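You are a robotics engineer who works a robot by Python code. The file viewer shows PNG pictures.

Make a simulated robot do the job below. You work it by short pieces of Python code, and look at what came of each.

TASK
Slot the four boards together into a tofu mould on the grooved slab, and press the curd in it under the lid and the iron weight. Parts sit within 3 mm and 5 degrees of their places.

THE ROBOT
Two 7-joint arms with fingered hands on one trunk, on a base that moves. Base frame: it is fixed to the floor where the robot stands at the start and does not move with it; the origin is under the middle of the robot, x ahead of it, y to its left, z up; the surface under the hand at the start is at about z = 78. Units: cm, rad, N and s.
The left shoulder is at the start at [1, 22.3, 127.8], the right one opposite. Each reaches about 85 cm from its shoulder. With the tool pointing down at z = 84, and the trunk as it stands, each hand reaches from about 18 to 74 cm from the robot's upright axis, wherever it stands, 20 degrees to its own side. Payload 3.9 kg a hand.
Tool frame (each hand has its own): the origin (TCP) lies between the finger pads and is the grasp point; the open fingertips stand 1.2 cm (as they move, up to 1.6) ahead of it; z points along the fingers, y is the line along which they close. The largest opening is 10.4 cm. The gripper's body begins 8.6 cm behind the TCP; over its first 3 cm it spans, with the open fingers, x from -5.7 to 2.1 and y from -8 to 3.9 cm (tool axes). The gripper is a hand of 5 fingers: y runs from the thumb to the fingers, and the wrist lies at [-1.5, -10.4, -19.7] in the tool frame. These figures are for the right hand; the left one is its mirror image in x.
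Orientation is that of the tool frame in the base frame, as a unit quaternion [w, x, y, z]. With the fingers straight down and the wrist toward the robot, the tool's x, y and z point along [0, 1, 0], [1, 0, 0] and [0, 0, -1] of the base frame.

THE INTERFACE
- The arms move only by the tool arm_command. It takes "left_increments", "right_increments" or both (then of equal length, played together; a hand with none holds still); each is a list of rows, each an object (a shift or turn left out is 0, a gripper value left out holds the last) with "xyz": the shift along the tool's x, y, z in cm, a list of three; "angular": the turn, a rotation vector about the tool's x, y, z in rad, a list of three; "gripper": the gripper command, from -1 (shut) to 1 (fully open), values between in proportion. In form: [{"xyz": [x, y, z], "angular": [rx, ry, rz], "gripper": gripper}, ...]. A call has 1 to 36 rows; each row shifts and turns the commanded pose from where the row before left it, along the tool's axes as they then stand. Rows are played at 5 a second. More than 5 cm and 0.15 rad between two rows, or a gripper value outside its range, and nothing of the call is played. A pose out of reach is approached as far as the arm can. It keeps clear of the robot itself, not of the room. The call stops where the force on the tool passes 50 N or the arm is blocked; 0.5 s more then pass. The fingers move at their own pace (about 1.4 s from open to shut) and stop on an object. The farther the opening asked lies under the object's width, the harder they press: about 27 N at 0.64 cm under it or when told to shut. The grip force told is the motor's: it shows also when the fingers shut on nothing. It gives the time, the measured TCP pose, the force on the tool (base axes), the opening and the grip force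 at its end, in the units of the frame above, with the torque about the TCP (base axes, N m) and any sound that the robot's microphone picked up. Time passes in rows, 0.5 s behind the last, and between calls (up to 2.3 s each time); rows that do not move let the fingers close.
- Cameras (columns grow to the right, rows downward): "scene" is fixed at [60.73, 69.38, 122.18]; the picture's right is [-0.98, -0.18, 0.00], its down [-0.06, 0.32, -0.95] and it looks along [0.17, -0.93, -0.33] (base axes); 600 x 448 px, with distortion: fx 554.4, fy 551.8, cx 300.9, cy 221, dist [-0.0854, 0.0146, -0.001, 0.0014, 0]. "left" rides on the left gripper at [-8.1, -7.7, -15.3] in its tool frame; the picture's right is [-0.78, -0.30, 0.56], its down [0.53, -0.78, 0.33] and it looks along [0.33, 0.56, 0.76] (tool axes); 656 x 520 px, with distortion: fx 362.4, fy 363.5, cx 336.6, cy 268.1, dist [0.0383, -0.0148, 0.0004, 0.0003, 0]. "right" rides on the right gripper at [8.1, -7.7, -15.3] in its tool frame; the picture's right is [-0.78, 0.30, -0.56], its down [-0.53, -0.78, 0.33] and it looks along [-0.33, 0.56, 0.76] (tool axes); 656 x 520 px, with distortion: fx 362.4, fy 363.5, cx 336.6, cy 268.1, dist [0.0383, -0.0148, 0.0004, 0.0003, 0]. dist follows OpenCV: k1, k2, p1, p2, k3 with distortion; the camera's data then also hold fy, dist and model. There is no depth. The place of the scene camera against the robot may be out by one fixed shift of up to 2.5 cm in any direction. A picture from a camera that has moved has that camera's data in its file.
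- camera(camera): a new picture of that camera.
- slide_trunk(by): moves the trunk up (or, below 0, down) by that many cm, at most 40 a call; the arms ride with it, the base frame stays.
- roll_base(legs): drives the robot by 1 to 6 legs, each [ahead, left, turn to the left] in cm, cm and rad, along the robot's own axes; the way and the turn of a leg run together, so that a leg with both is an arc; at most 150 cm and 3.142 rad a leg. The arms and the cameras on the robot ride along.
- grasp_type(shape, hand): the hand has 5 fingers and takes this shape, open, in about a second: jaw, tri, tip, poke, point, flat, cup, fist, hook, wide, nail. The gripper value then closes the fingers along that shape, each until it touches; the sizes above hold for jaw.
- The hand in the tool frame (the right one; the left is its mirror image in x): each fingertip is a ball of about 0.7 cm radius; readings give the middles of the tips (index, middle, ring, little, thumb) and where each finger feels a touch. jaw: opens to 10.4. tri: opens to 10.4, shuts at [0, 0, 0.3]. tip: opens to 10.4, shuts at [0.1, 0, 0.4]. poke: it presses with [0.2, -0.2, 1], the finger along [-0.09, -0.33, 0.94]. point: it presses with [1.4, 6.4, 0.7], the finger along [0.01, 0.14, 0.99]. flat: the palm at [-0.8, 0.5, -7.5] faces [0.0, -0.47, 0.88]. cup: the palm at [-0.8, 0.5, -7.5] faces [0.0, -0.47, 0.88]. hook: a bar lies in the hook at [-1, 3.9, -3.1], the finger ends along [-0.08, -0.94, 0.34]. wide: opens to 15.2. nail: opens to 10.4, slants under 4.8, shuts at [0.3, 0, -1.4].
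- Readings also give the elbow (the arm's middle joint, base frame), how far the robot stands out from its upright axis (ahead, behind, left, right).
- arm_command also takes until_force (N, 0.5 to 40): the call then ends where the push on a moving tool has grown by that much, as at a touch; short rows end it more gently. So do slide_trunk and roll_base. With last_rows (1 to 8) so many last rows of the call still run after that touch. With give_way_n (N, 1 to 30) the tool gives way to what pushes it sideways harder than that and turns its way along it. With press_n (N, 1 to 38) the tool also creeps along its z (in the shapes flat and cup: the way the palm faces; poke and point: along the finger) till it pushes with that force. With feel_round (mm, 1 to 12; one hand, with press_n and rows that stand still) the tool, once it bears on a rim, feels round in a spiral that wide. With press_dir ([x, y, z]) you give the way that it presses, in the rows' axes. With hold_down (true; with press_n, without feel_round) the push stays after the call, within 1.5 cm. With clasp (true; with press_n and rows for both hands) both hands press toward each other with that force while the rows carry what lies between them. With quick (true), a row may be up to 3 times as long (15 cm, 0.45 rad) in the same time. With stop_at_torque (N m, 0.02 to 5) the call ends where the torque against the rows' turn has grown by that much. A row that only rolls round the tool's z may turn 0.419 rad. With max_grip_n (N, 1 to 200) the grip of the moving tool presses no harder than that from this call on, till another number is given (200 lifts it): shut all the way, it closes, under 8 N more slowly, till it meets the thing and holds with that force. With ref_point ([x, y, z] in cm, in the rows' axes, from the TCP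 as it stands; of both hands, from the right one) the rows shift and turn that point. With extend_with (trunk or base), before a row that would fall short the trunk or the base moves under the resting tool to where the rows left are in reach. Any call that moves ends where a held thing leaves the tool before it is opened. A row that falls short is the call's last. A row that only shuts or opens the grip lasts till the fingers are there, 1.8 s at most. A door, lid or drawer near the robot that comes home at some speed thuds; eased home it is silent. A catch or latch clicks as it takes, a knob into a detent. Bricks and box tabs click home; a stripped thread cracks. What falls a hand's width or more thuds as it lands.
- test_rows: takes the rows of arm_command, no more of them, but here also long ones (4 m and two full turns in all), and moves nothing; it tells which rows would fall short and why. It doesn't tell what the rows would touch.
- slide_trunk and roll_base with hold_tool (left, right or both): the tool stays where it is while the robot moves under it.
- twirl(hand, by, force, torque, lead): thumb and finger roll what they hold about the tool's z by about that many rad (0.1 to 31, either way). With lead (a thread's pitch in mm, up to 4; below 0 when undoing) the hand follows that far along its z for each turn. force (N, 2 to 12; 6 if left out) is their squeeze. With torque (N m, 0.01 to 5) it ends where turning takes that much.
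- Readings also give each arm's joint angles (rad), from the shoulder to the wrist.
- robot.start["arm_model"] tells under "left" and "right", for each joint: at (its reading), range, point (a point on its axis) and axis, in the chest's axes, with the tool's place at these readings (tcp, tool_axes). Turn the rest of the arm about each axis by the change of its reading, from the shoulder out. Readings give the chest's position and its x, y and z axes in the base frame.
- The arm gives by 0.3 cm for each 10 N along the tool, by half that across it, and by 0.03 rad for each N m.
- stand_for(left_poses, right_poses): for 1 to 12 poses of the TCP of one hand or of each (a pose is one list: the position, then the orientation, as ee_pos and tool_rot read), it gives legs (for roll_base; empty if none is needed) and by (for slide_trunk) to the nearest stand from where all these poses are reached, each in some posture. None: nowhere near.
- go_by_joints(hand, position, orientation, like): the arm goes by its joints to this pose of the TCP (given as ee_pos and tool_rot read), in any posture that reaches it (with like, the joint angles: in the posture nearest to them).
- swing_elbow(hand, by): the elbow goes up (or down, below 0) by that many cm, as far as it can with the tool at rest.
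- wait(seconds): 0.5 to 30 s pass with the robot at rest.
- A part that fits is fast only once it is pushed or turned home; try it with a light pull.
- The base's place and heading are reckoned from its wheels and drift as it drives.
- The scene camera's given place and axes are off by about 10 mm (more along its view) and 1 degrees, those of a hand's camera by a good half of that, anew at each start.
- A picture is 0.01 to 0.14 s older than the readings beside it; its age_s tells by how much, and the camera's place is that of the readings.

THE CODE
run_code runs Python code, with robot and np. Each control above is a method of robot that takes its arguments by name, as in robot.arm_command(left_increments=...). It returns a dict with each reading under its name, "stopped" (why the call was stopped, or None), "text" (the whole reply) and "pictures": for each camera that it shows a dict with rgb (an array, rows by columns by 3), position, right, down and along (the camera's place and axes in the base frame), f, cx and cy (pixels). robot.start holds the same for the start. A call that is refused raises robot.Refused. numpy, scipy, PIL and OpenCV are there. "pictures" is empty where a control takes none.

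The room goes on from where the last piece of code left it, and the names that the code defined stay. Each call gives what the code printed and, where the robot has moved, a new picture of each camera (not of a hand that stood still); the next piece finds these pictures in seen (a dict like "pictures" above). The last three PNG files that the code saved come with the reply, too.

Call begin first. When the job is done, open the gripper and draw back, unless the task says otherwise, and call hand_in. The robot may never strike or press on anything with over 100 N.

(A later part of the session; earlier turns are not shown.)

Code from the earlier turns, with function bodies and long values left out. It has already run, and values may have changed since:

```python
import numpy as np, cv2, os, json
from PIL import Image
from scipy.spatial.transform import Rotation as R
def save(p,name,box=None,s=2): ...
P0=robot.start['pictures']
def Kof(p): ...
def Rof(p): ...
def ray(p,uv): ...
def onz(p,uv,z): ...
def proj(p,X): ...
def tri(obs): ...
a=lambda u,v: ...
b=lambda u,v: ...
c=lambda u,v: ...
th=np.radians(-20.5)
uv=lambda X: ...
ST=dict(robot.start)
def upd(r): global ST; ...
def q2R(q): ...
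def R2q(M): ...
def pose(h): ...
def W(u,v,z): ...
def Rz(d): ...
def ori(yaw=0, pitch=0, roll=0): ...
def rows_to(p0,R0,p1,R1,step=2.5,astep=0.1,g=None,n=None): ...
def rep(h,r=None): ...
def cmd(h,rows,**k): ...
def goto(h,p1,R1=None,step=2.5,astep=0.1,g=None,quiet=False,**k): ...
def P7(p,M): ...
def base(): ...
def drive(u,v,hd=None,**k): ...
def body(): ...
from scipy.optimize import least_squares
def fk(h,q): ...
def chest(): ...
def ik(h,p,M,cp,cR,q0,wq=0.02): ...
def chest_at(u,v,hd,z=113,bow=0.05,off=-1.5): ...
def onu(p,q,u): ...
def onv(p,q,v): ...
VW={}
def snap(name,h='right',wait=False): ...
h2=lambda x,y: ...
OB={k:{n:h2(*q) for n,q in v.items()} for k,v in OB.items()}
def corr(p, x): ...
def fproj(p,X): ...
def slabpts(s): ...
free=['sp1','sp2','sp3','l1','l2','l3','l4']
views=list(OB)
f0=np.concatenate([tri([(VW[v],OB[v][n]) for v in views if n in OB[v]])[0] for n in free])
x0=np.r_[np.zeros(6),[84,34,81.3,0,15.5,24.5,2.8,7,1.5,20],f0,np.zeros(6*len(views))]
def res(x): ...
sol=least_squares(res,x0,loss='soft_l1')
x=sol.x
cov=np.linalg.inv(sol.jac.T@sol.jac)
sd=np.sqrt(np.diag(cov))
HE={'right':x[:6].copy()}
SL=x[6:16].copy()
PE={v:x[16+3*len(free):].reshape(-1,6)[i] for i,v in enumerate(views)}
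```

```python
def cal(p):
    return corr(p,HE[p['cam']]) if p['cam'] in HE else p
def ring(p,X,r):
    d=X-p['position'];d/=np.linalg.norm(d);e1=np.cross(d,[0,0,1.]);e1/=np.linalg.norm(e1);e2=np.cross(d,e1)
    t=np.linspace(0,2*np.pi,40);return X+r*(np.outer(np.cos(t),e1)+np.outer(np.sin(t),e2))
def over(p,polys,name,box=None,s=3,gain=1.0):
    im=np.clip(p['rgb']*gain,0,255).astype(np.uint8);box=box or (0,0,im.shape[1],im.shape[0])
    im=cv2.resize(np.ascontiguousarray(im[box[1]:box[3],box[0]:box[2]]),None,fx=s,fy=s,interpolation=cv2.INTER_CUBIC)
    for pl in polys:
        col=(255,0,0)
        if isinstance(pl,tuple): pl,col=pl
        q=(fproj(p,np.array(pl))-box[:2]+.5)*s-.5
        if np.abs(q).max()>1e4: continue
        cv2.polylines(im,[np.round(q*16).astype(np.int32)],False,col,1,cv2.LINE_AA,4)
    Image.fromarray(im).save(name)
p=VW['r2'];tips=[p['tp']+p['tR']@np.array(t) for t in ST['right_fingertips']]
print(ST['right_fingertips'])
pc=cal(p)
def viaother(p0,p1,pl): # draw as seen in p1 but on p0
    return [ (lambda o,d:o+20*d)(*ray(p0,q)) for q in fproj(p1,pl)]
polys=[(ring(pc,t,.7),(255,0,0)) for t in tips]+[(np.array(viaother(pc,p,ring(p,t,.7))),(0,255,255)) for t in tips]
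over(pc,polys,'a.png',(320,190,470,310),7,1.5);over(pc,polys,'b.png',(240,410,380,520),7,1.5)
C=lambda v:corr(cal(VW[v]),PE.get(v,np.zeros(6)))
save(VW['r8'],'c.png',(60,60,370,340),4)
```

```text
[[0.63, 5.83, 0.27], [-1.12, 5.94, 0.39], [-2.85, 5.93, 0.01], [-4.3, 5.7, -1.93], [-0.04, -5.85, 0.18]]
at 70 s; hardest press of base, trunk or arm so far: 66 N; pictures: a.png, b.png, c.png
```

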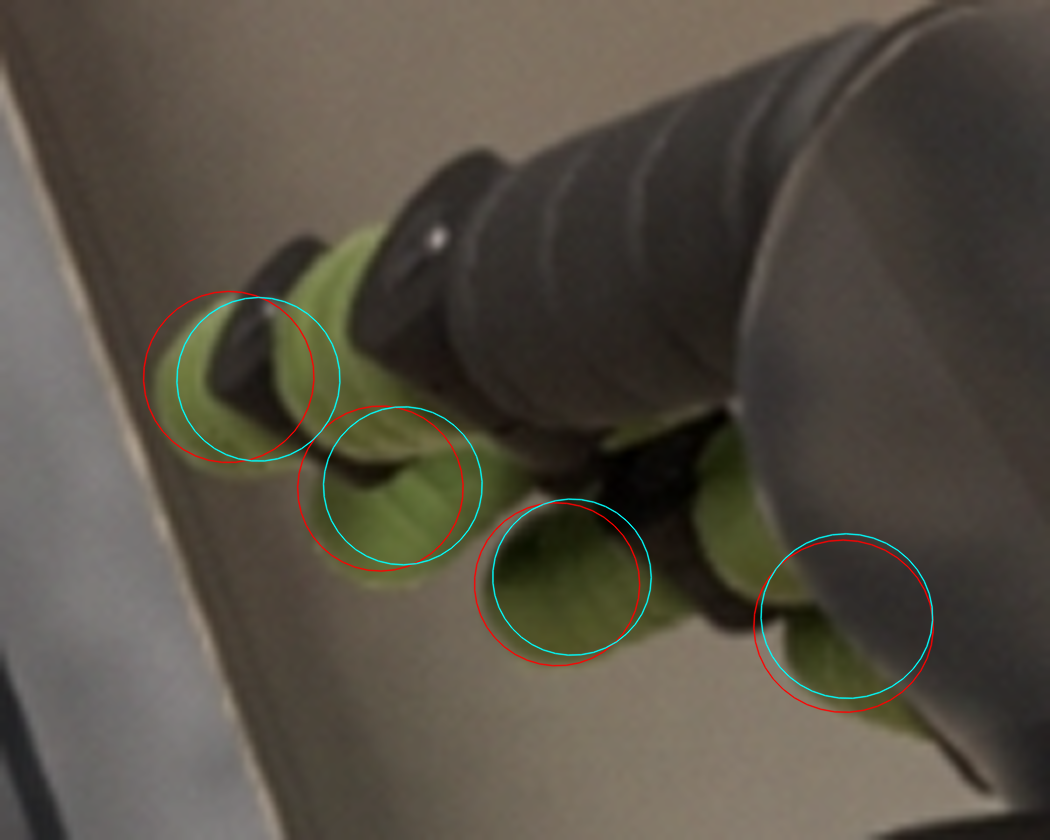

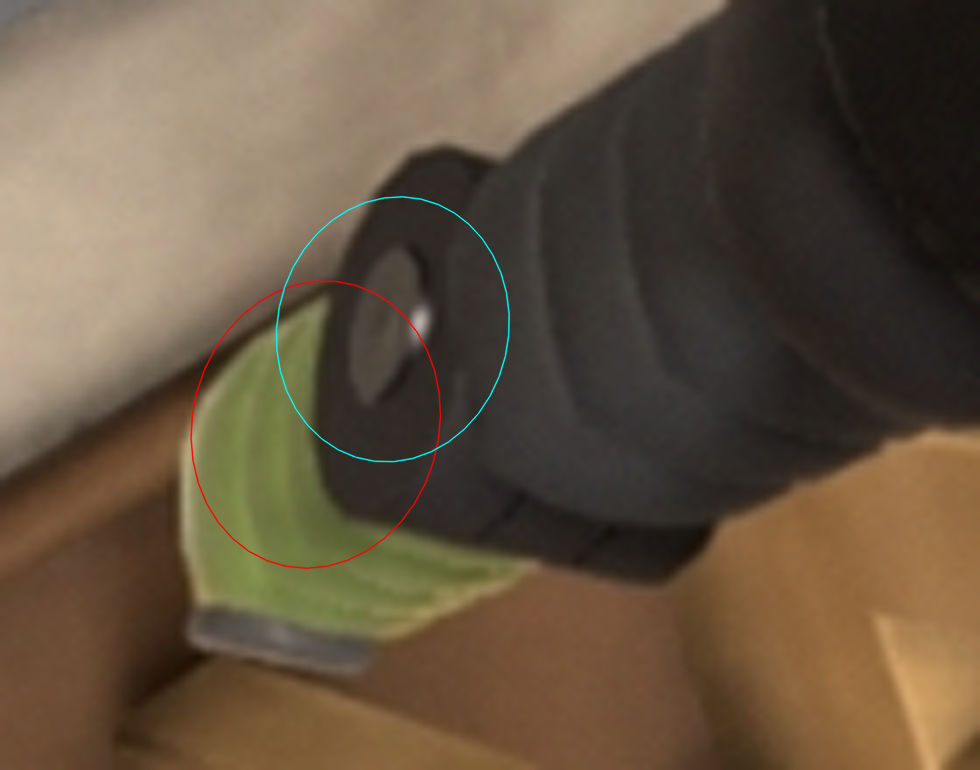

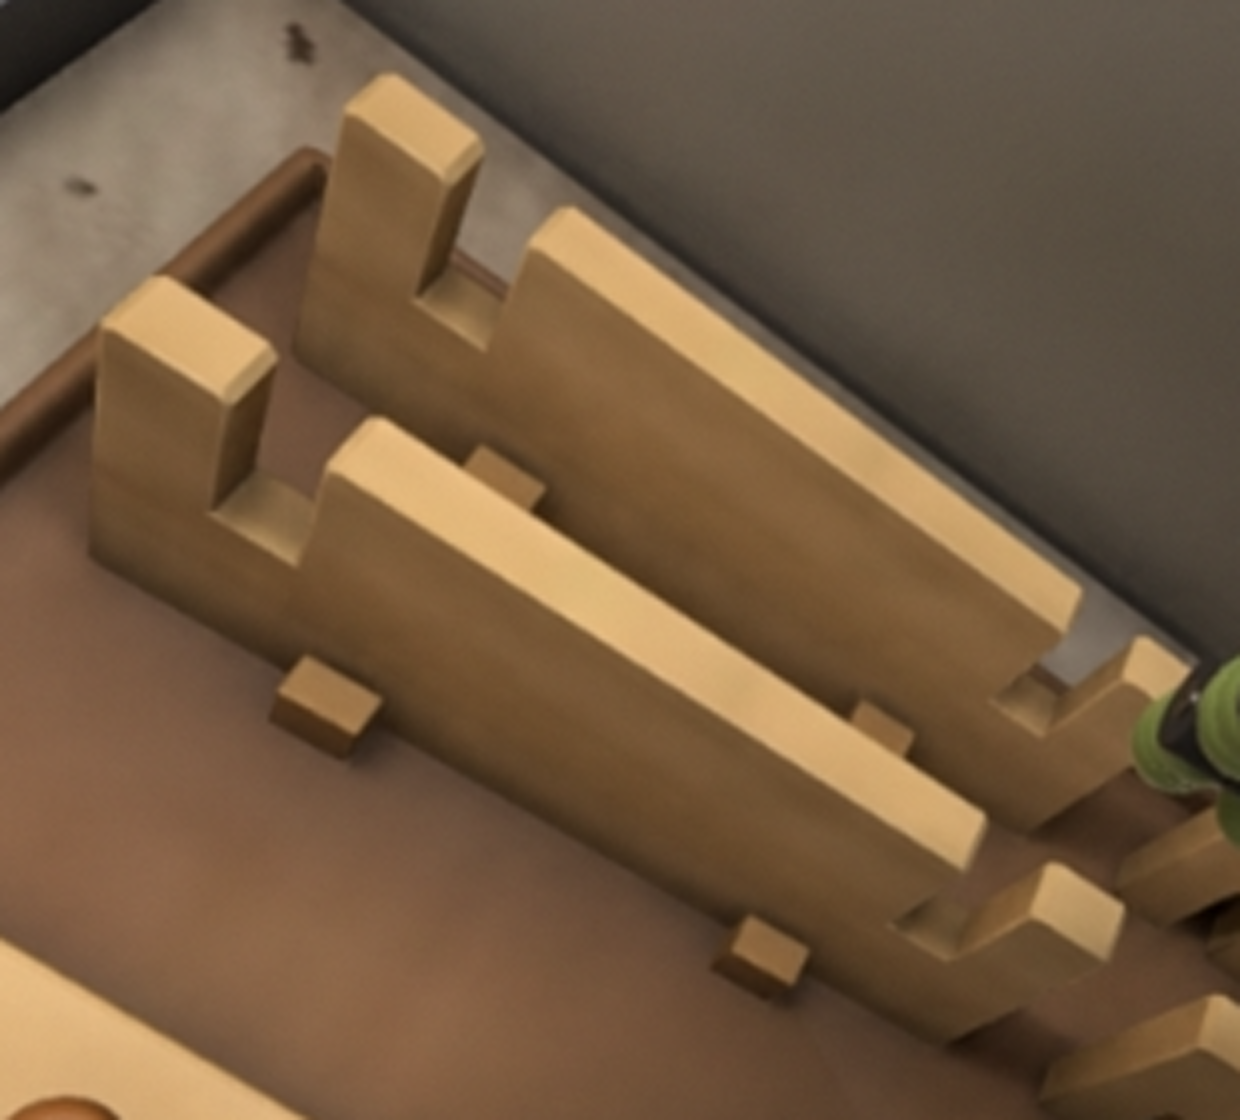

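```python
from scipy.ndimage import map_coordinates, gaussian_filter
RB=Rz(np.degrees(th))
def frame(q): # u,v,z,yaw,tilt about own x, tilt about own y (deg)
    return W(*q[:3]),RB@Rz(q[3])@R.from_rotvec(np.radians([q[4],q[5],0])).as_matrix()
def extr(prof,T,skip=()):
    E=[];n=len(prof)
    for i in range(n):
        a_,b_=prof[i],prof[(i+1)%n]
        for s in(-1,1):E.append([[s*T/2,*a_],[s*T/2,*b_]])
        if i not in skip:E.append([[-T/2,*a_],[T/2,*a_]])
    return np.array(E,float)
def board(d,up=True):
    Lb,H,T,sc,sw,sd=d;l=Lb/2;a1,a2=sc-sw/2,sc+sw/2
    prof=[(-l,0),(l,0),(l,H),(a2,H),(a2,H-sd),(a1,H-sd),(a1,H),(-a1,H),(-a1,H-sd),(-a2,H-sd),(-a2,H),(-l,H)]
    B=[(-l,l,0,H-sd),(a2,l,0,H),(-a1,a1,0,H),(-l,-a2,0,H)]
    if not up: prof=[(y,H-z) for y,z in prof];B=[(y0,y1,H-z1,H-z0) for y0,y1,z0,z1 in B]
    return extr(prof,T,skip=(2,3,6,7,10,11)),[np.array([[-T/2,y0,z0],[T/2,y1,z1]]) for y0,y1,z0,z1 in B]
def boxm(d,z0=0):
    A,B,H=d[:3];return extr([(-B/2,z0),(B/2,z0),(B/2,z0+H),(-B/2,z0+H)],A),[np.array([[-A/2,-B/2,z0],[A/2,B/2,z0+H]])]
def circ(r,z,n=24):
    t=np.linspace(0,2*np.pi,n+1);P=np.c_[r*np.cos(t),r*np.sin(t),z+0*t];return np.stack([P[:-1],P[1:]],1)
def slabm(d):
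    A,B,H,gs,gw,gl,gd=d;E,_=boxm((A,B,H),-H);E=list(E)
    for s in(-1,1):
        for z in(0,-gd):
            P=[[s*gs/2-gw/2,-gl/2,z],[s*gs/2+gw/2,-gl/2,z],[s*gs/2+gw/2,gl/2,z],[s*gs/2-gw/2,gl/2,z]]
            E+=[[P[i],P[(i+1)%4]] for i in range(4)]
    Bx=[[[-A/2,-B/2,-H],[A/2,B/2,-gd]],[[-A/2,-B/2,-H],[-gs/2-gw/2,B/2,0]],[[gs/2+gw/2,-B/2,-H],[A/2,B/2,0]],[[-gs/2+gw/2,-B/2,-H],[gs/2-gw/2,B/2,0]],[[-A/2,gl/2,-H],[A/2,B/2,0]],[[-A/2,-B/2,-H],[A/2,-gl/2,0]]]
    return np.array(E,float),[np.array(b_) for b_ in Bx]
def lidm(d):
    E,B=boxm(d[:3]);r,hp=d[3],d[4]
    return E,B+[np.array([[-r,-r,0],[r,r,d[2]+hp]])]
def wtm(d):
    r,H,ri=d;return np.concatenate([circ(r,H),circ(ri,H,12)]),[np.array([[-r*.8,-r*.8,0],[r*.8,r*.8,H-.05]])]
MK={'long':lambda d:board(d,True),'short':lambda d:board(d,False),'slab':slabm,'curd':boxm,'lid':lidm,'wt':wtm}
DIM={'long':np.array([19.8,8,1.2,7.2,1.6,4]),'short':np.array([13.4,7.4,1.2,3.9,1.6,3.4]),'slab':np.r_[SL[4:10],0.6],'curd':np.array([5.6,12,5.2]),'lid':np.array([5.9,12.4,1.,.8,4.8]),'wt':np.array([2.6,3.6,.95])}
KIND={'slab':'slab','LN':'long','LF':'long','SN':'short','SF':'short','curd':'curd','lid':'lid','wt':'wt'}
def hits(o,P,c0,M,bx,eps=0.03):
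    ol=(o-c0)@M;D=(P-c0)@M-ol;D=np.where(np.abs(D)<1e-9,1e-9,D);h=np.zeros(len(P),bool)
    for b_ in bx:
        t0=(b_[0]+eps-ol)/D;t1=(b_[1]-eps-ol)/D
        tn=np.minimum(t0,t1).max(1);tf=np.maximum(t0,t1).min(1);h|=(tn<tf)&(tn<1)&(tf>0)
    return h
def visible(p,P,objs):
    vis=np.ones(len(P),bool)
    for (c0,M),bx in objs: vis&=~hits(p['position'],P,c0,M,bx)
    q=fproj(p,P);h_,w_=p['rgb'].shape[:2];Xc=(P-p['position'])@Rof(p)
    vis&=(q[:,0]>5)&(q[:,0]<w_-6)&(q[:,1]>5)&(q[:,1]<h_-6)&(Xc[:,2]>3)&(np.hypot(Xc[:,0],Xc[:,1])<1.4*Xc[:,2])
    if 'mask' in p:
        qi=np.clip(np.round(q).astype(int),0,[w_-1,h_-1]);vis&=p['mask'][qi[:,1],qi[:,0]]==0
    return vis
def samples(E,ds=0.35,m=0.25):
    I=[];T=[]
    for i,e in enumerate(E):
        l=np.linalg.norm(e[1]-e[0]);n=max(1,int((l-2*m)/ds))
        for t in (np.linspace(m/l,1-m/l,n) if n>1 else [.5]): I.append(i);T.append(t)
    return np.array(I),np.array(T)[:,None]
def allobjs(POS,DIM): return [(frame(POS[n]),MK[KIND[n]](DIM[KIND[n]])[1]) for n in POS]
def findedges(p,q,nrm,rad,thr=5):
    if 'sm' not in p: p['sm']=np.stack([gaussian_filter(p['rgb'][...,c].astype(float),.7) for c in range(3)],-1)
    s=np.arange(-rad-1,rad+1.01,.5);tg=np.c_[-nrm[:,1],nrm[:,0]];pr=0
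    for k in(-1.5,0,1.5):
        Q=q[:,None]+s[None,:,None]*nrm[:,None]+k*tg[:,None]
        pr=pr+np.stack([map_coordinates(p['sm'][...,c],[Q[...,1],Q[...,0]],order=1,mode='nearest') for c in range(3)],-1)/3
    g=np.linalg.norm(pr[:,2:]-pr[:,:-2],axis=2);ss=s[1:-1]
    pk=(g[:,1:-1]>=g[:,:-2])&(g[:,1:-1]>=g[:,2:]);sc=np.where(pk,g[:,1:-1]*np.exp(-(ss[1:-1]/(1.2*rad))**2),0)
    j=sc.argmax(1)+1;i=np.arange(len(q));a_,b_,c_=g[i,j-1],g[i,j],g[i,j+1]
    off=ss[j]+.5*.5*(a_-c_)/np.minimum(a_-2*b_+c_,-1e-6)
    return q+off[:,None]*nrm,(sc.max(1)>0)&(b_>thr)
def assoc(p,n,POS,DIM,rad,objs=None):
    E,_=MK[KIND[n]](DIM[KIND[n]]);c0,M=frame(POS[n]);I,T=samples(E)
    P=(E[I,0]*(1-T)+E[I,1]*T)@M.T+c0;dP=(E[I,1]-E[I,0])@M.T
    v=visible(p,P,objs or allobjs(POS,DIM))
    if v.sum()<3:return None
    I,T,P,dP=I[v],T[v],P[v],dP[v];q=fproj(p,P);t=fproj(p,P+dP*1e-3)-q;t/=np.linalg.norm(t,axis=1)[:,None];nrm=np.c_[-t[:,1],t[:,0]]
    m,ok=findedges(p,q,nrm,rad)
    return (I[ok],T[ok],m[ok],nrm[ok]) if ok.sum()>2 else None
def eres(p,E,fr,A):
    I,T,m,nrm=A;P=(E[I,0]*(1-T)+E[I,1]*T)@fr[1].T+fr[0];return ((fproj(p,P)-m)*nrm).sum(1)
def draw(p,POS,name,box=None,s=2,gain=1.2,only=None,extra=()):
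    objs=allobjs(POS,DIM);polys=list(extra)
    for n in only or POS:
        E,_=MK[KIND[n]](DIM[KIND[n]]);c0,M=frame(POS[n])
        for e in E:
            k=max(2,int(np.linalg.norm(e[1]-e[0])/.3));P=np.linspace(e[0],e[1],k)@M.T+c0;v=visible(p,P,objs)
            polys+=[(P[i:i+2],(0,255,255)) for i in range(k-1) if v[i] and v[i+1]]
    over(p,polys,name,box,s,gain)
HM=np.zeros((520,656),np.uint8)
cv2.fillPoly(HM,[np.array([(338,240),(352,222),(385,207),(440,188),(475,183),(510,190),(590,240),(656,280),(656,520),(530,520),(497,432),(400,468),(340,497),(295,509),(262,504),(262,465),(292,428),(320,424),(353,396),(360,360),(395,325),(455,302),(430,290),(390,290),(362,275),(338,258)],np.int32)],1)
for v in VW:
    if VW[v]['cam']=='right':VW[v]['mask']=HM
T3=lambda *o:uv(tri([(C(v),h2(*q)) for v,q in o])[0])
print('LN slotR floor',T3(('r8',(566,583)),('r9',(396,480)),('r10',(339,312))),T3(('r8',(593,600)),('r9',(431,502)),('r10',(375,334))))
print('LN bottom R',T3(('r8',(594,641)),('r9',(446,557)),('r10',(398,405))),'top',T3(('r8',(672,601)),('r9',(507,497)),('r10',(449,316))))
print('LN slotL floor',T3(('r8',(226,375)),('r6',(588,583))),'bottom L',T3(('r8',(165,396)),('r6',(523,583))))
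print('LF slotR floor',T3(('r8',(615,470)),('r9',(468,370)),('r10',(403,211))),'bottom R',T3(('r8',(635,535)),('r9',(508,452))))
print('SN top L',T3(('r8',(719,640)),('r9',(569,548)),('r10',(513,372))),'bot L',T3(('r8',(641,668)),('r9',(505,593)),('r10',(460,439))),'bot R',T3(('r9',(724,714)),('r10',(676,559))),'slot',T3(('r9',(568,592)),('r10',(515,436))),T3(('r9',(702,673)),('r10',(658,510))))
print('SF bot L',T3(('r8',(679,565)),('r9',(557,489)),('r10',(507,342))),'top L',T3(('r9',(621,429)),('r10',(560,266))))
print('curd',T3(('r8',(498,686)),('r9',(295,581)),('r10',(243,392))),T3(('r9',(586,740)),('r10',(543,550))),T3(('r9',(528,884)),('r10',(497,670))),T3(('r9',(180,727)),('r10',(147,516))))
print('wt',T3(('r6',(1005,988)),('r10',(647,666)),('r7',(908,934))),'peg',T3(('r8',(150,693)),('r7',(430,757))))
```

```text
LN slotR floor [79.088 -2.197 83.236] [79.184 -3.678 83.06 ]
LN bottom R [79.182 -5.71  79.451] top [79.323 -5.694 86.316]
LN slotL floor [78.912 12.213 83.003] bottom L [78.878 14.117 79.286]
LF slotR floor [85.498 -2.011 83.241] bottom R [86.072 -5.751 78.87 ]
SN top L [79.494 -8.873 85.378] bot L [79.484 -8.817 78.936] bot R [ 79.382 -21.569  79.556] slot [ 79.778 -10.786  81.232] [ 79.516 -18.323  82.162]
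SF bot L [85.698 -8.646 79.349] top L [85.303 -8.542 86.204]
curd [73.615 -1.373 83.907] [ 73.289 -12.96   84.565] [ 68.206 -13.064  84.225] [68.319 -1.279 83.968]
wt [ 71.633 -19.858  82.569] peg [68.474  7.547 85.124]
at 70 s; hardest press of base, trunk or arm so far: 66 N; pictures: none, as the robot has not moved
```

```python
POS={'slab':np.r_[SL[:4],0,0],'LN':np.array([79.65,4.2,79.1,0.7,0,0]),'LF':np.array([86.1,4.3,79.1,0.7,0,0]),'SN':np.array([80,-15.2,79.1,0.7,0,0]),'SF':np.array([86.3,-15.1,79.1,0.7,0,0]),
 'curd':np.array([70.85,-7.15,79.1,-1,0,0]),'lid':np.array([68.45,7.55,79.1,-4.6,0,0]),'wt':np.array([71.6,-19.85,79.1,0,0,0])}
DIM['long']=np.array([19.8,7.3,1.2,7.2,1.55,3.4]);DIM['short']=np.array([12.9,6.8,1.2,3.9,1.55,3.3]);DIM['curd']=np.array([5.5,12,5.1])
TIPOBS=[((0.63,5.83,0.27),(320+238.5/7-.5,190+392.5/7-.5)),((-1.12,5.94,.39),(320+388.5/7-.5,190+502.5/7-.5)),((-2.85,5.93,.01),(320+565.5/7-.5,190+585.5/7-.5))]
def bundle(views,names,rad,fitHE=True,fitdim=True,tilt=(),sig=0.7):
    global POS,DIM
    cams=sorted({VW[v]['cam'] for v in views});kinds=sorted({KIND[n] for n in names})
    for c_ in cams:HE.setdefault(c_,np.zeros(6))
    objs=allobjs(POS,DIM);AS={}
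    for v in views:
        p=C(v)
        for n in names:
            A=assoc(p,n,POS,DIM,rad,objs)
            VW[v]['sm']=p.get('sm',None) if p.get('sm',None) is not None else VW[v].get('sm')
            if VW[v]['sm'] is None: del VW[v]['sm']
            if A:AS[v,n]=A
    blocks=[(('he',c_),HE[c_]) for c_ in cams]+[(('pe',v),PE.get(v,np.zeros(6))) for v in views]+[(('pos',n),POS[n]) for n in names]+[(('dim',k),DIM[k]) for k in kinds]
    x0=np.concatenate([b_ for _,b_ in blocks]);sl={};o=0
    for k,b_ in blocks:sl[k]=slice(o,o+len(b_));o+=len(b_)
    def f(x):
        out=[];Es={k:MK[k](x[sl['dim',k]])[0] for k in kinds};fr={n:frame(x[sl['pos',n]]) for n in names}
        pv={v:corr(corr(VW[v],x[sl['he',VW[v]['cam']]]),x[sl['pe',v]]) for v in views}
        for (v,n),A in AS.items():
            r_=eres(pv[v],Es[KIND[n]],fr[n],A)/sig;out.append(np.sign(r_)*np.sqrt(np.log1p(r_*r_))*.6)
        for c_ in cams:
            e=x[sl['he',c_]];out+=[e[:3]/(2 if c_=='scene' else .6),e[3:]/.02] if fitHE else [(e-HE[c_])*1e4]
        for v in views:
            e=x[sl['pe',v]];k=10 if VW[v]['cam']=='scene' else 1;out+=[k*e[:3]/.06,k*e[3:]/.003]
        for n in names:
            e=x[sl['pos',n]];out+=[e[4:]/(2 if n in tilt else .02),(e[:4]-POS[n][:4])/[3,3,3,.01 if n=='wt' else 10]]
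        tz=[x[sl['pos',n]][2] for n in names if n!='slab' and POS[n][2]<80]
        if len(tz)>1:out.append((np.array(tz)-np.mean(tz))/.02)
        for k in kinds:out.append((x[sl['dim',k]]-DIM[k])/(1 if fitdim else 1e-3))
        if 'right' in cams and fitHE:
            p=corr(VW['r2'],x[sl['he','right']]);out.append(((fproj(p,np.array([p['tp']+p['tR']@t for t,_ in TIPOBS]))-[q for _,q in TIPOBS])/1.2).ravel())
        return np.concatenate(out)
    s=least_squares(f,x0,max_nfev=8,x_scale='jac');x=s.x
    for (t,k),i in sl.items(): {'he':HE,'pe':PE,'pos':POS,'dim':DIM}[t][k]=x[i].copy()
    print('n',len(s.fun),'rms',np.sqrt(np.mean(s.fun**2)).round(3))
import time;t0=time.time()
RV=['r%d'%i for i in range(11)]
for rad in(5,3): bundle(RV,list(POS),rad,tilt=('LN','LF','SN','SF'));print(time.time()-t0)
print(HE);[print(k,v) for k,v in POS.items()];[print(k,v) for k,v in DIM.items()]
draw(C('r8'),POS,'a.png');draw(C('r10'),POS,'b.png');draw(C('r2'),POS,'c.png')
```

```text
n 9490 rms 0.466
17.73700451850891
n 9247 rms 0.33
36.209301710128784
{'right': array([ 0.361, -0.162,  1.079, -0.002, -0.005, -0.005])}
slab [84.46  33.806 81.143  1.068  0.003 -0.006]
LN [79.746  4.351 78.872  1.235  0.208  0.376]
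LF [86.23   4.49  78.857  1.169  0.041  0.404]
SN [ 80.162 -15.047  78.862   1.207   0.11   -0.048]
SF [ 86.58  -14.865  78.865   1.237   0.25    0.157]
curd [71.055 -7.189 78.891  0.245 -0.003 -0.004]
lid [68.489  7.618 78.886 -4.469 -0.    -0.002]
wt [ 71.831 -19.934  78.872   0.      0.      0.   ]
long [19.866  7.575  1.394  7.19   1.589  3.552]
short [12.826  6.831  1.397  3.879  1.543  3.55 ]
slab [15.922 24.925  2.893  7.77   1.541 20.168  0.751]
curd [ 5.574 12.15   4.842]
lid [ 5.923 12.521  1.156  0.8    4.8  ]
wt [2.798 3.38  0.905]
at 70 s; hardest press of base, trunk or arm so far: 66 N; pictures: a.png, b.png, c.png
```

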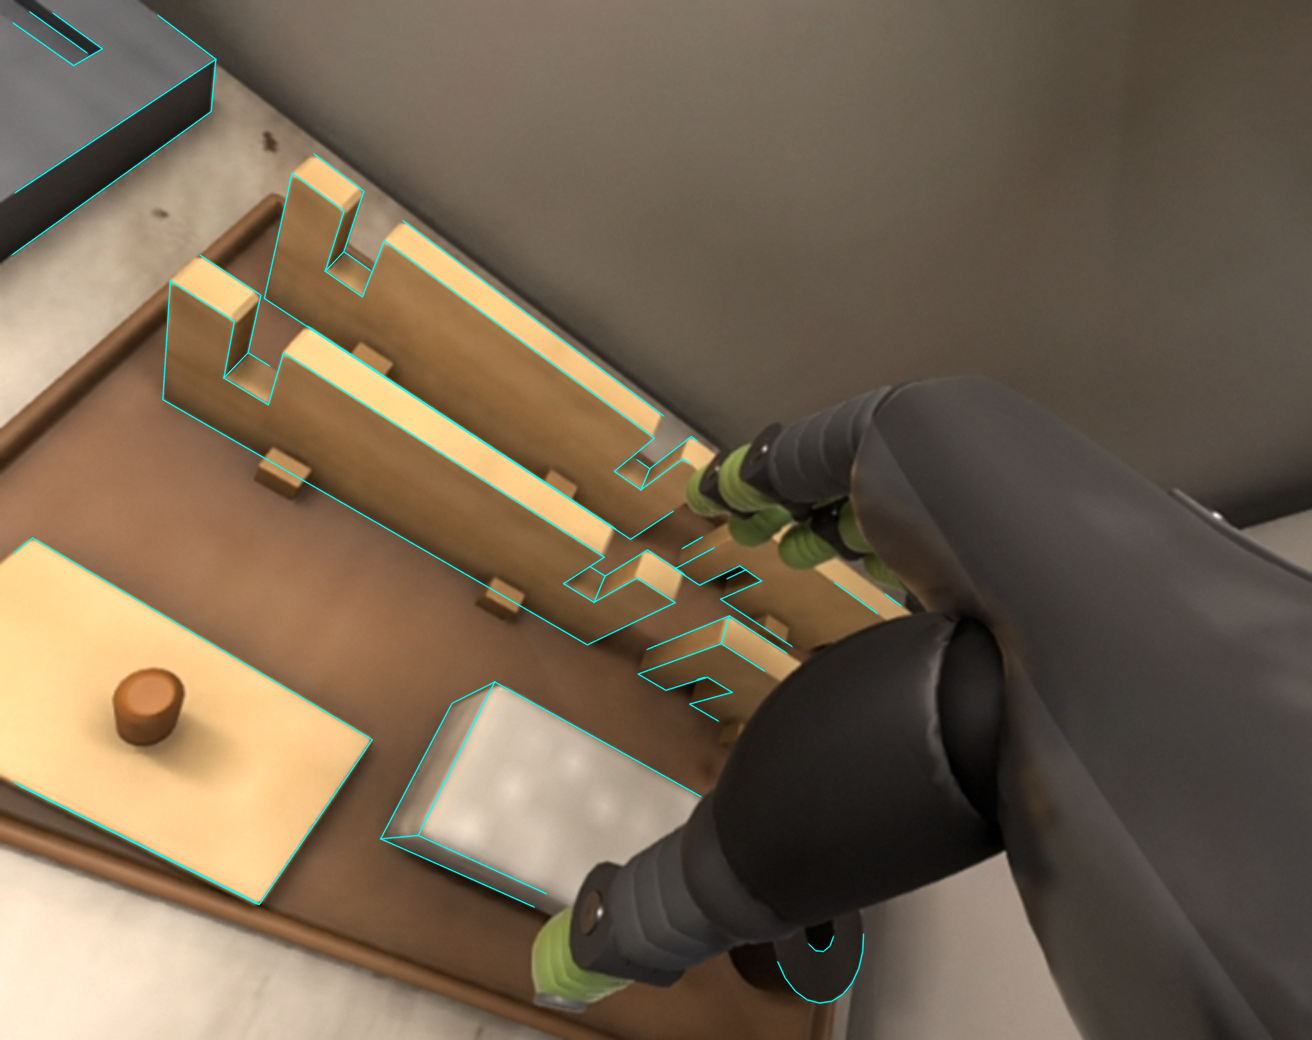

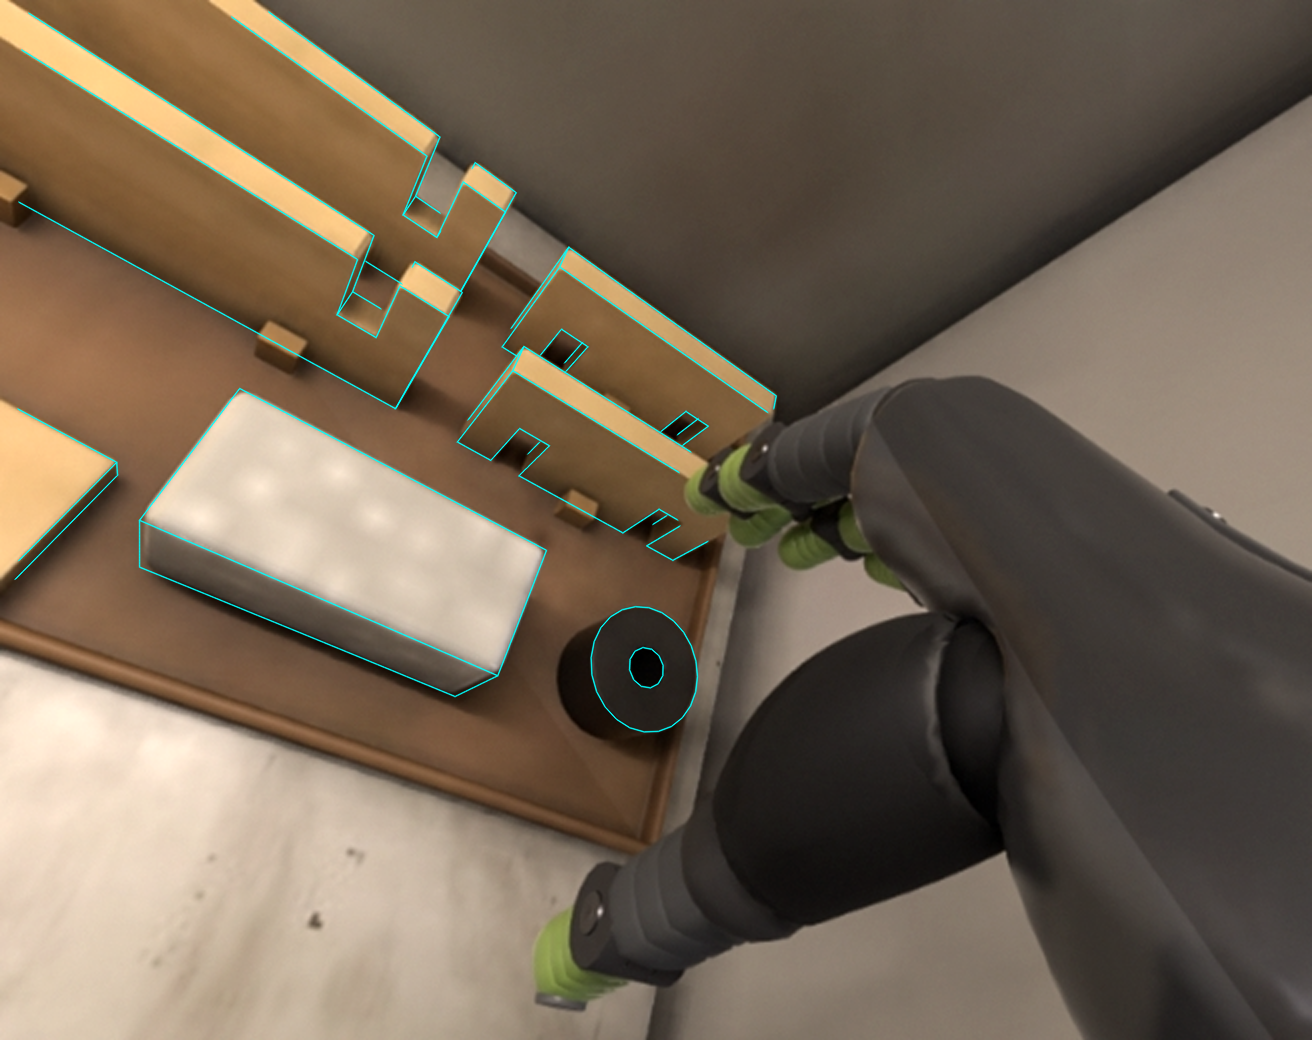

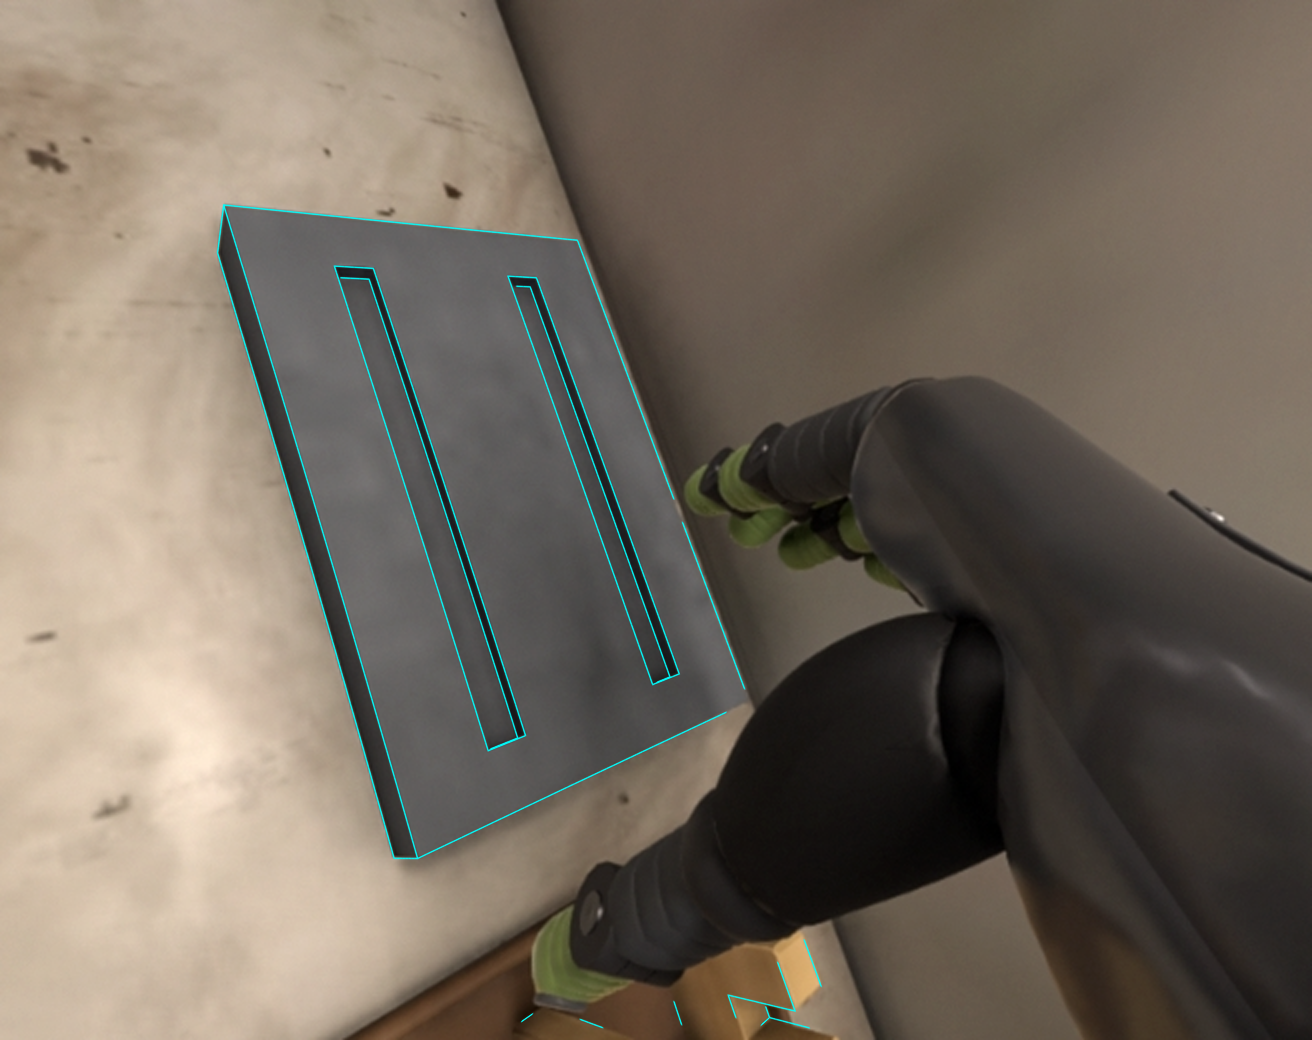

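```python
r=goto('right',W(72,0,97),ori(0),step=2);body()
r=upd(robot.grasp_type(shape='tri',hand='right'));print(ST['right_fingertips'],ST['right_grip_width'])
for g in(-0.1,-0.7):
    r=cmd('right',[{'gripper':g}]*2);print(g,ST['right_fingertips'],ST['right_grip_width'])
snap('s1','scene');snap('l1','left')
D=slabpts(np.r_[POS['slab'][:4],DIM['slab'][:6]])
def lp(n,q): c0,M=frame(POS[n]);return c0+M@np.array(q,float)
obs=[(D['NR'],a(303,541)),(D['NRb'],a(303,603)),(D['NL'],(165,386)),(D['FL'],(81,351)),(lp('lid',[-2.96,6.26,1.16]),a(630,549)),(lp('lid',[2.96,6.26,1.16]),a(508,513)),(lp('lid',[-2.96,-6.26,1.16]),a(776,437)),(lp('LN',[0,8.95,7.57]),a(348,332)),(lp('LF',[0,8.95,7.57]),a(222,306)),(lp('LF',[0,-8.95,7.57]),a(431,190)),(lp('wt',[0,0,3.38]),a(822,221))]
s=least_squares(lambda x:np.r_[(fproj(corr(VW['s1'],x),np.array([o[0] for o in obs]))-[o[1] for o in obs]).ravel(),x[:3]/3],np.zeros(6));HE['scene']=s.x;print(s.x,np.abs(s.fun).max())
def fitcam(v,names,rads=(5,3,2),prior=(1.5,.03),key=None):
    # refine the camera of view v on known parts; result goes to PE[v]
    p0=cal(VW[v]);e=PE.get(v,np.zeros(6));objs=allobjs(POS,DIM)
    for rad in rads:
        p=corr(p0,e);AS={n:assoc(p,n,POS,DIM,rad,objs) for n in names};p0['sm']=p['sm'];AS={n:A for n,A in AS.items() if A}
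        Es={n:MK[KIND[n]](DIM[KIND[n]])[0] for n in AS};fr={n:frame(POS[n]) for n in AS}
        s=least_squares(lambda x:np.concatenate([eres(corr(p0,x),Es[n],fr[n],A)/.7 for n,A in AS.items()]+[x[:3]/prior[0]*2,x[3:]/prior[1]*2]),e,loss='cauchy',x_scale='jac');e=s.x
    PE[v]=e;return e,np.median(np.abs(s.fun))*.7,len(s.fun)
print(fitcam('s1',list(POS)));HE['scene']=HE['scene']+PE.pop('s1')
HE['left']=np.zeros(6)
LM=HM[:,::-1].copy();LM=np.roll(LM,10,1);LM[:,:12]=LM[:,12:13];VW['l1']['mask']=LM
draw(C('s1'),POS,'a.png',(60,180,460,420),3);draw(C('l1'),POS,'b.png',(280,0,656,300),3)
```

```text
right uvz [71.949  0.05  96.93 ] F(uvz) [ 0.234 -0.34   0.6  ] T [ 0.026 -0.012  0.   ] w 10.38 gf 0.1 stopped: None
  err [-0.051  0.05  -0.07 ] ang [ 0.029  0.16  -0.117]
elbows L [ 25.926  68.433 112.34 ] R [37.664 -6.822 98.77 ] chest [  9.841  31.672 117.59 ] [ 0.941  0.335 -0.038] trunk [-29.1, 10.0] out [45.9, 37.3, 28.0, 72.6]
[[0.84, 5.83, 0.32], [-0.97, 5.88, 0.46], [-2.53, -0.76, -5.18], [-3.77, -0.87, -5.7], [-0.04, -5.85, 0.18]] 10.18
-0.1 [[0.89, 2.99, 0.45], [-0.91, 3.06, 0.46], [-2.5, -0.74, -5.58], [-3.62, -0.92, -6.2], [0.03, -3.02, 0.37]] 4.52
-0.7 [[0.93, 1.5, 0.44], [-0.92, 1.48, 0.39], [-2.61, -0.66, -5.52], [-3.61, -0.79, -6.21], [0.01, -1.48, 0.25]] 1.7
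[ 2.181 -0.101  0.396 -0.004 -0.03   0.017] 1.124777371004427
(array([-0.159,  0.798,  0.419,  0.008,  0.002,  0.   ]), np.float64(0.12851700644913827), 1735)
at 76 s; hardest press of base, trunk or arm so far: 66 N; pictures: scene, right, a.png, b.png
```

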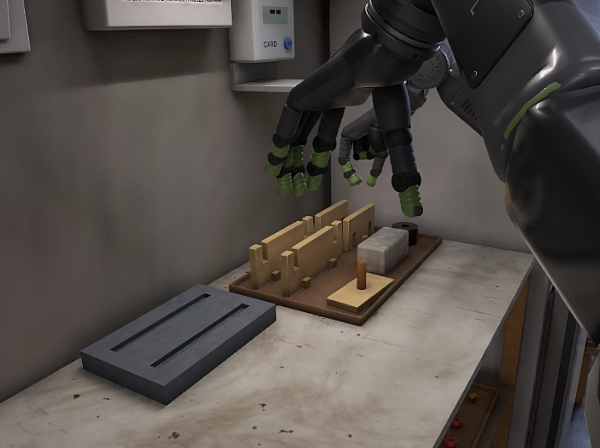

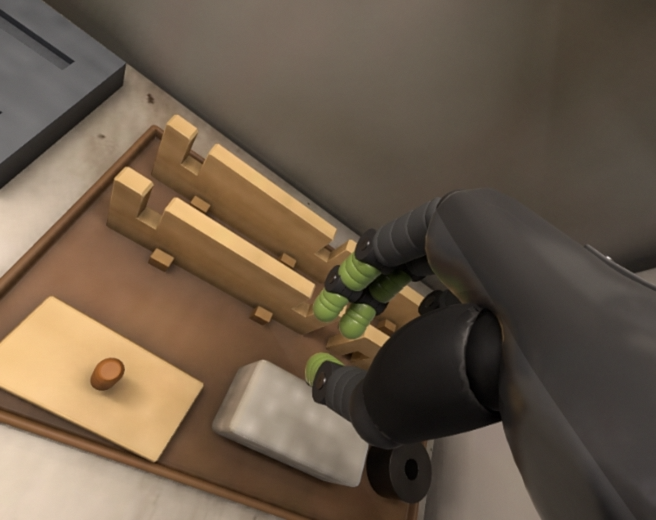

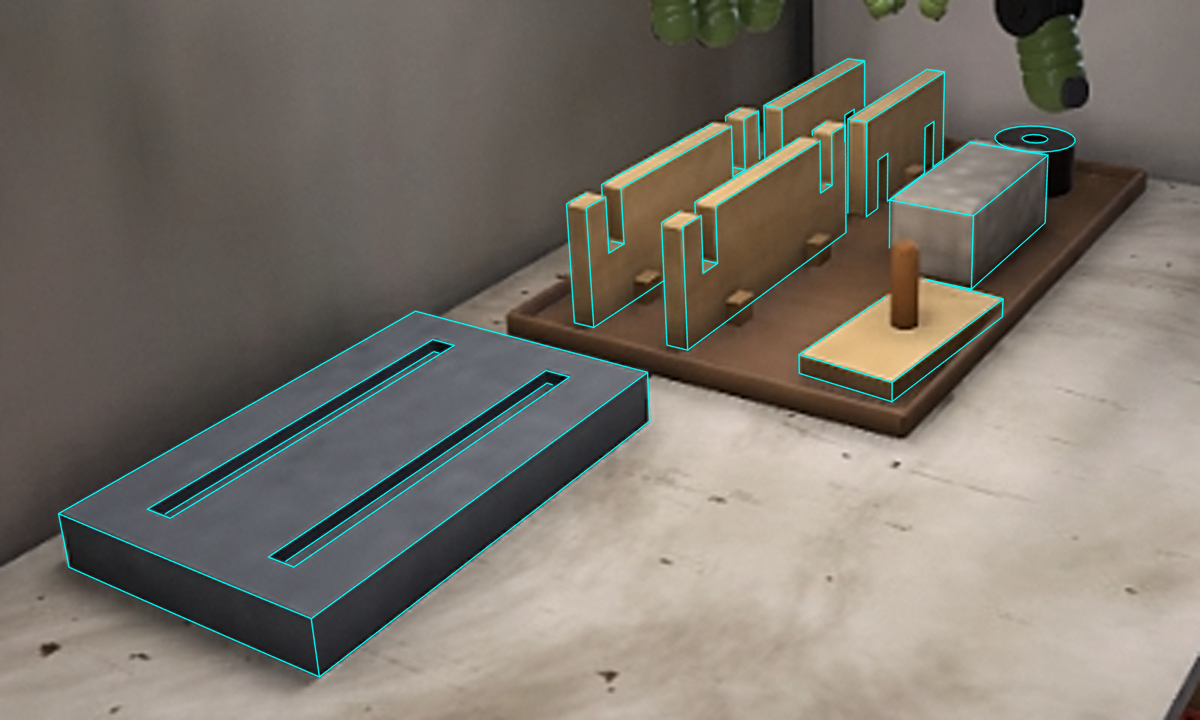

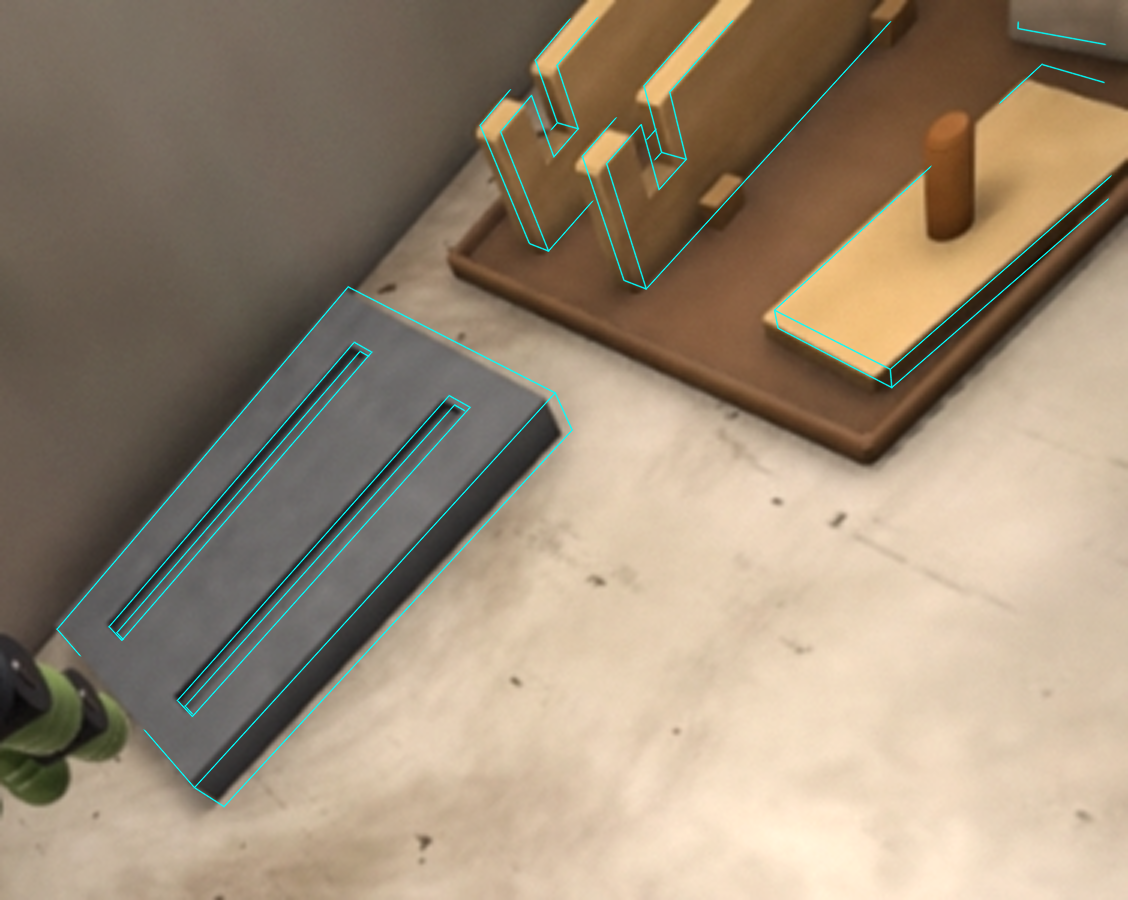

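```python
print(fitcam('l1',['slab','LN','LF','lid'],rads=(7,4,2)));HE['left']=PE.pop('l1')
r=goto('right',W(71,0,99),ori(5,22),step=2,g=-0.2);body();upd(robot.wait(seconds=.5));snap('sh')
save(VW['sh'],'a.png',None,2);save(VW['s1'],'b.png',(200,20,360,120),6)
```

```text
(array([ 0.366, -0.054, -0.853, -0.005, -0.001, -0.009]), np.float64(0.12327590698583149), 957)
right uvz [70.969 -0.156 99.07 ] F(uvz) [-0.526  0.551  0.8  ] T [ 0.016 -0.015 -0.01 ] w 4.18 gf 0.0 stopped: None
  err [-0.031 -0.156  0.07 ] ang [-0.13  -0.458  0.081]
elbows L [ 26.021  68.266 111.95 ] R [31.583 -3.864 93.01 ] chest [  9.743  31.764 117.65 ] [ 0.941  0.335 -0.038] trunk [-29.1, 10.0] out [45.8, 37.3, 28.0, 68.8]
at 78 s; hardest press of base, trunk or arm so far: 66 N; pictures: scene, right, a.png, b.png
```

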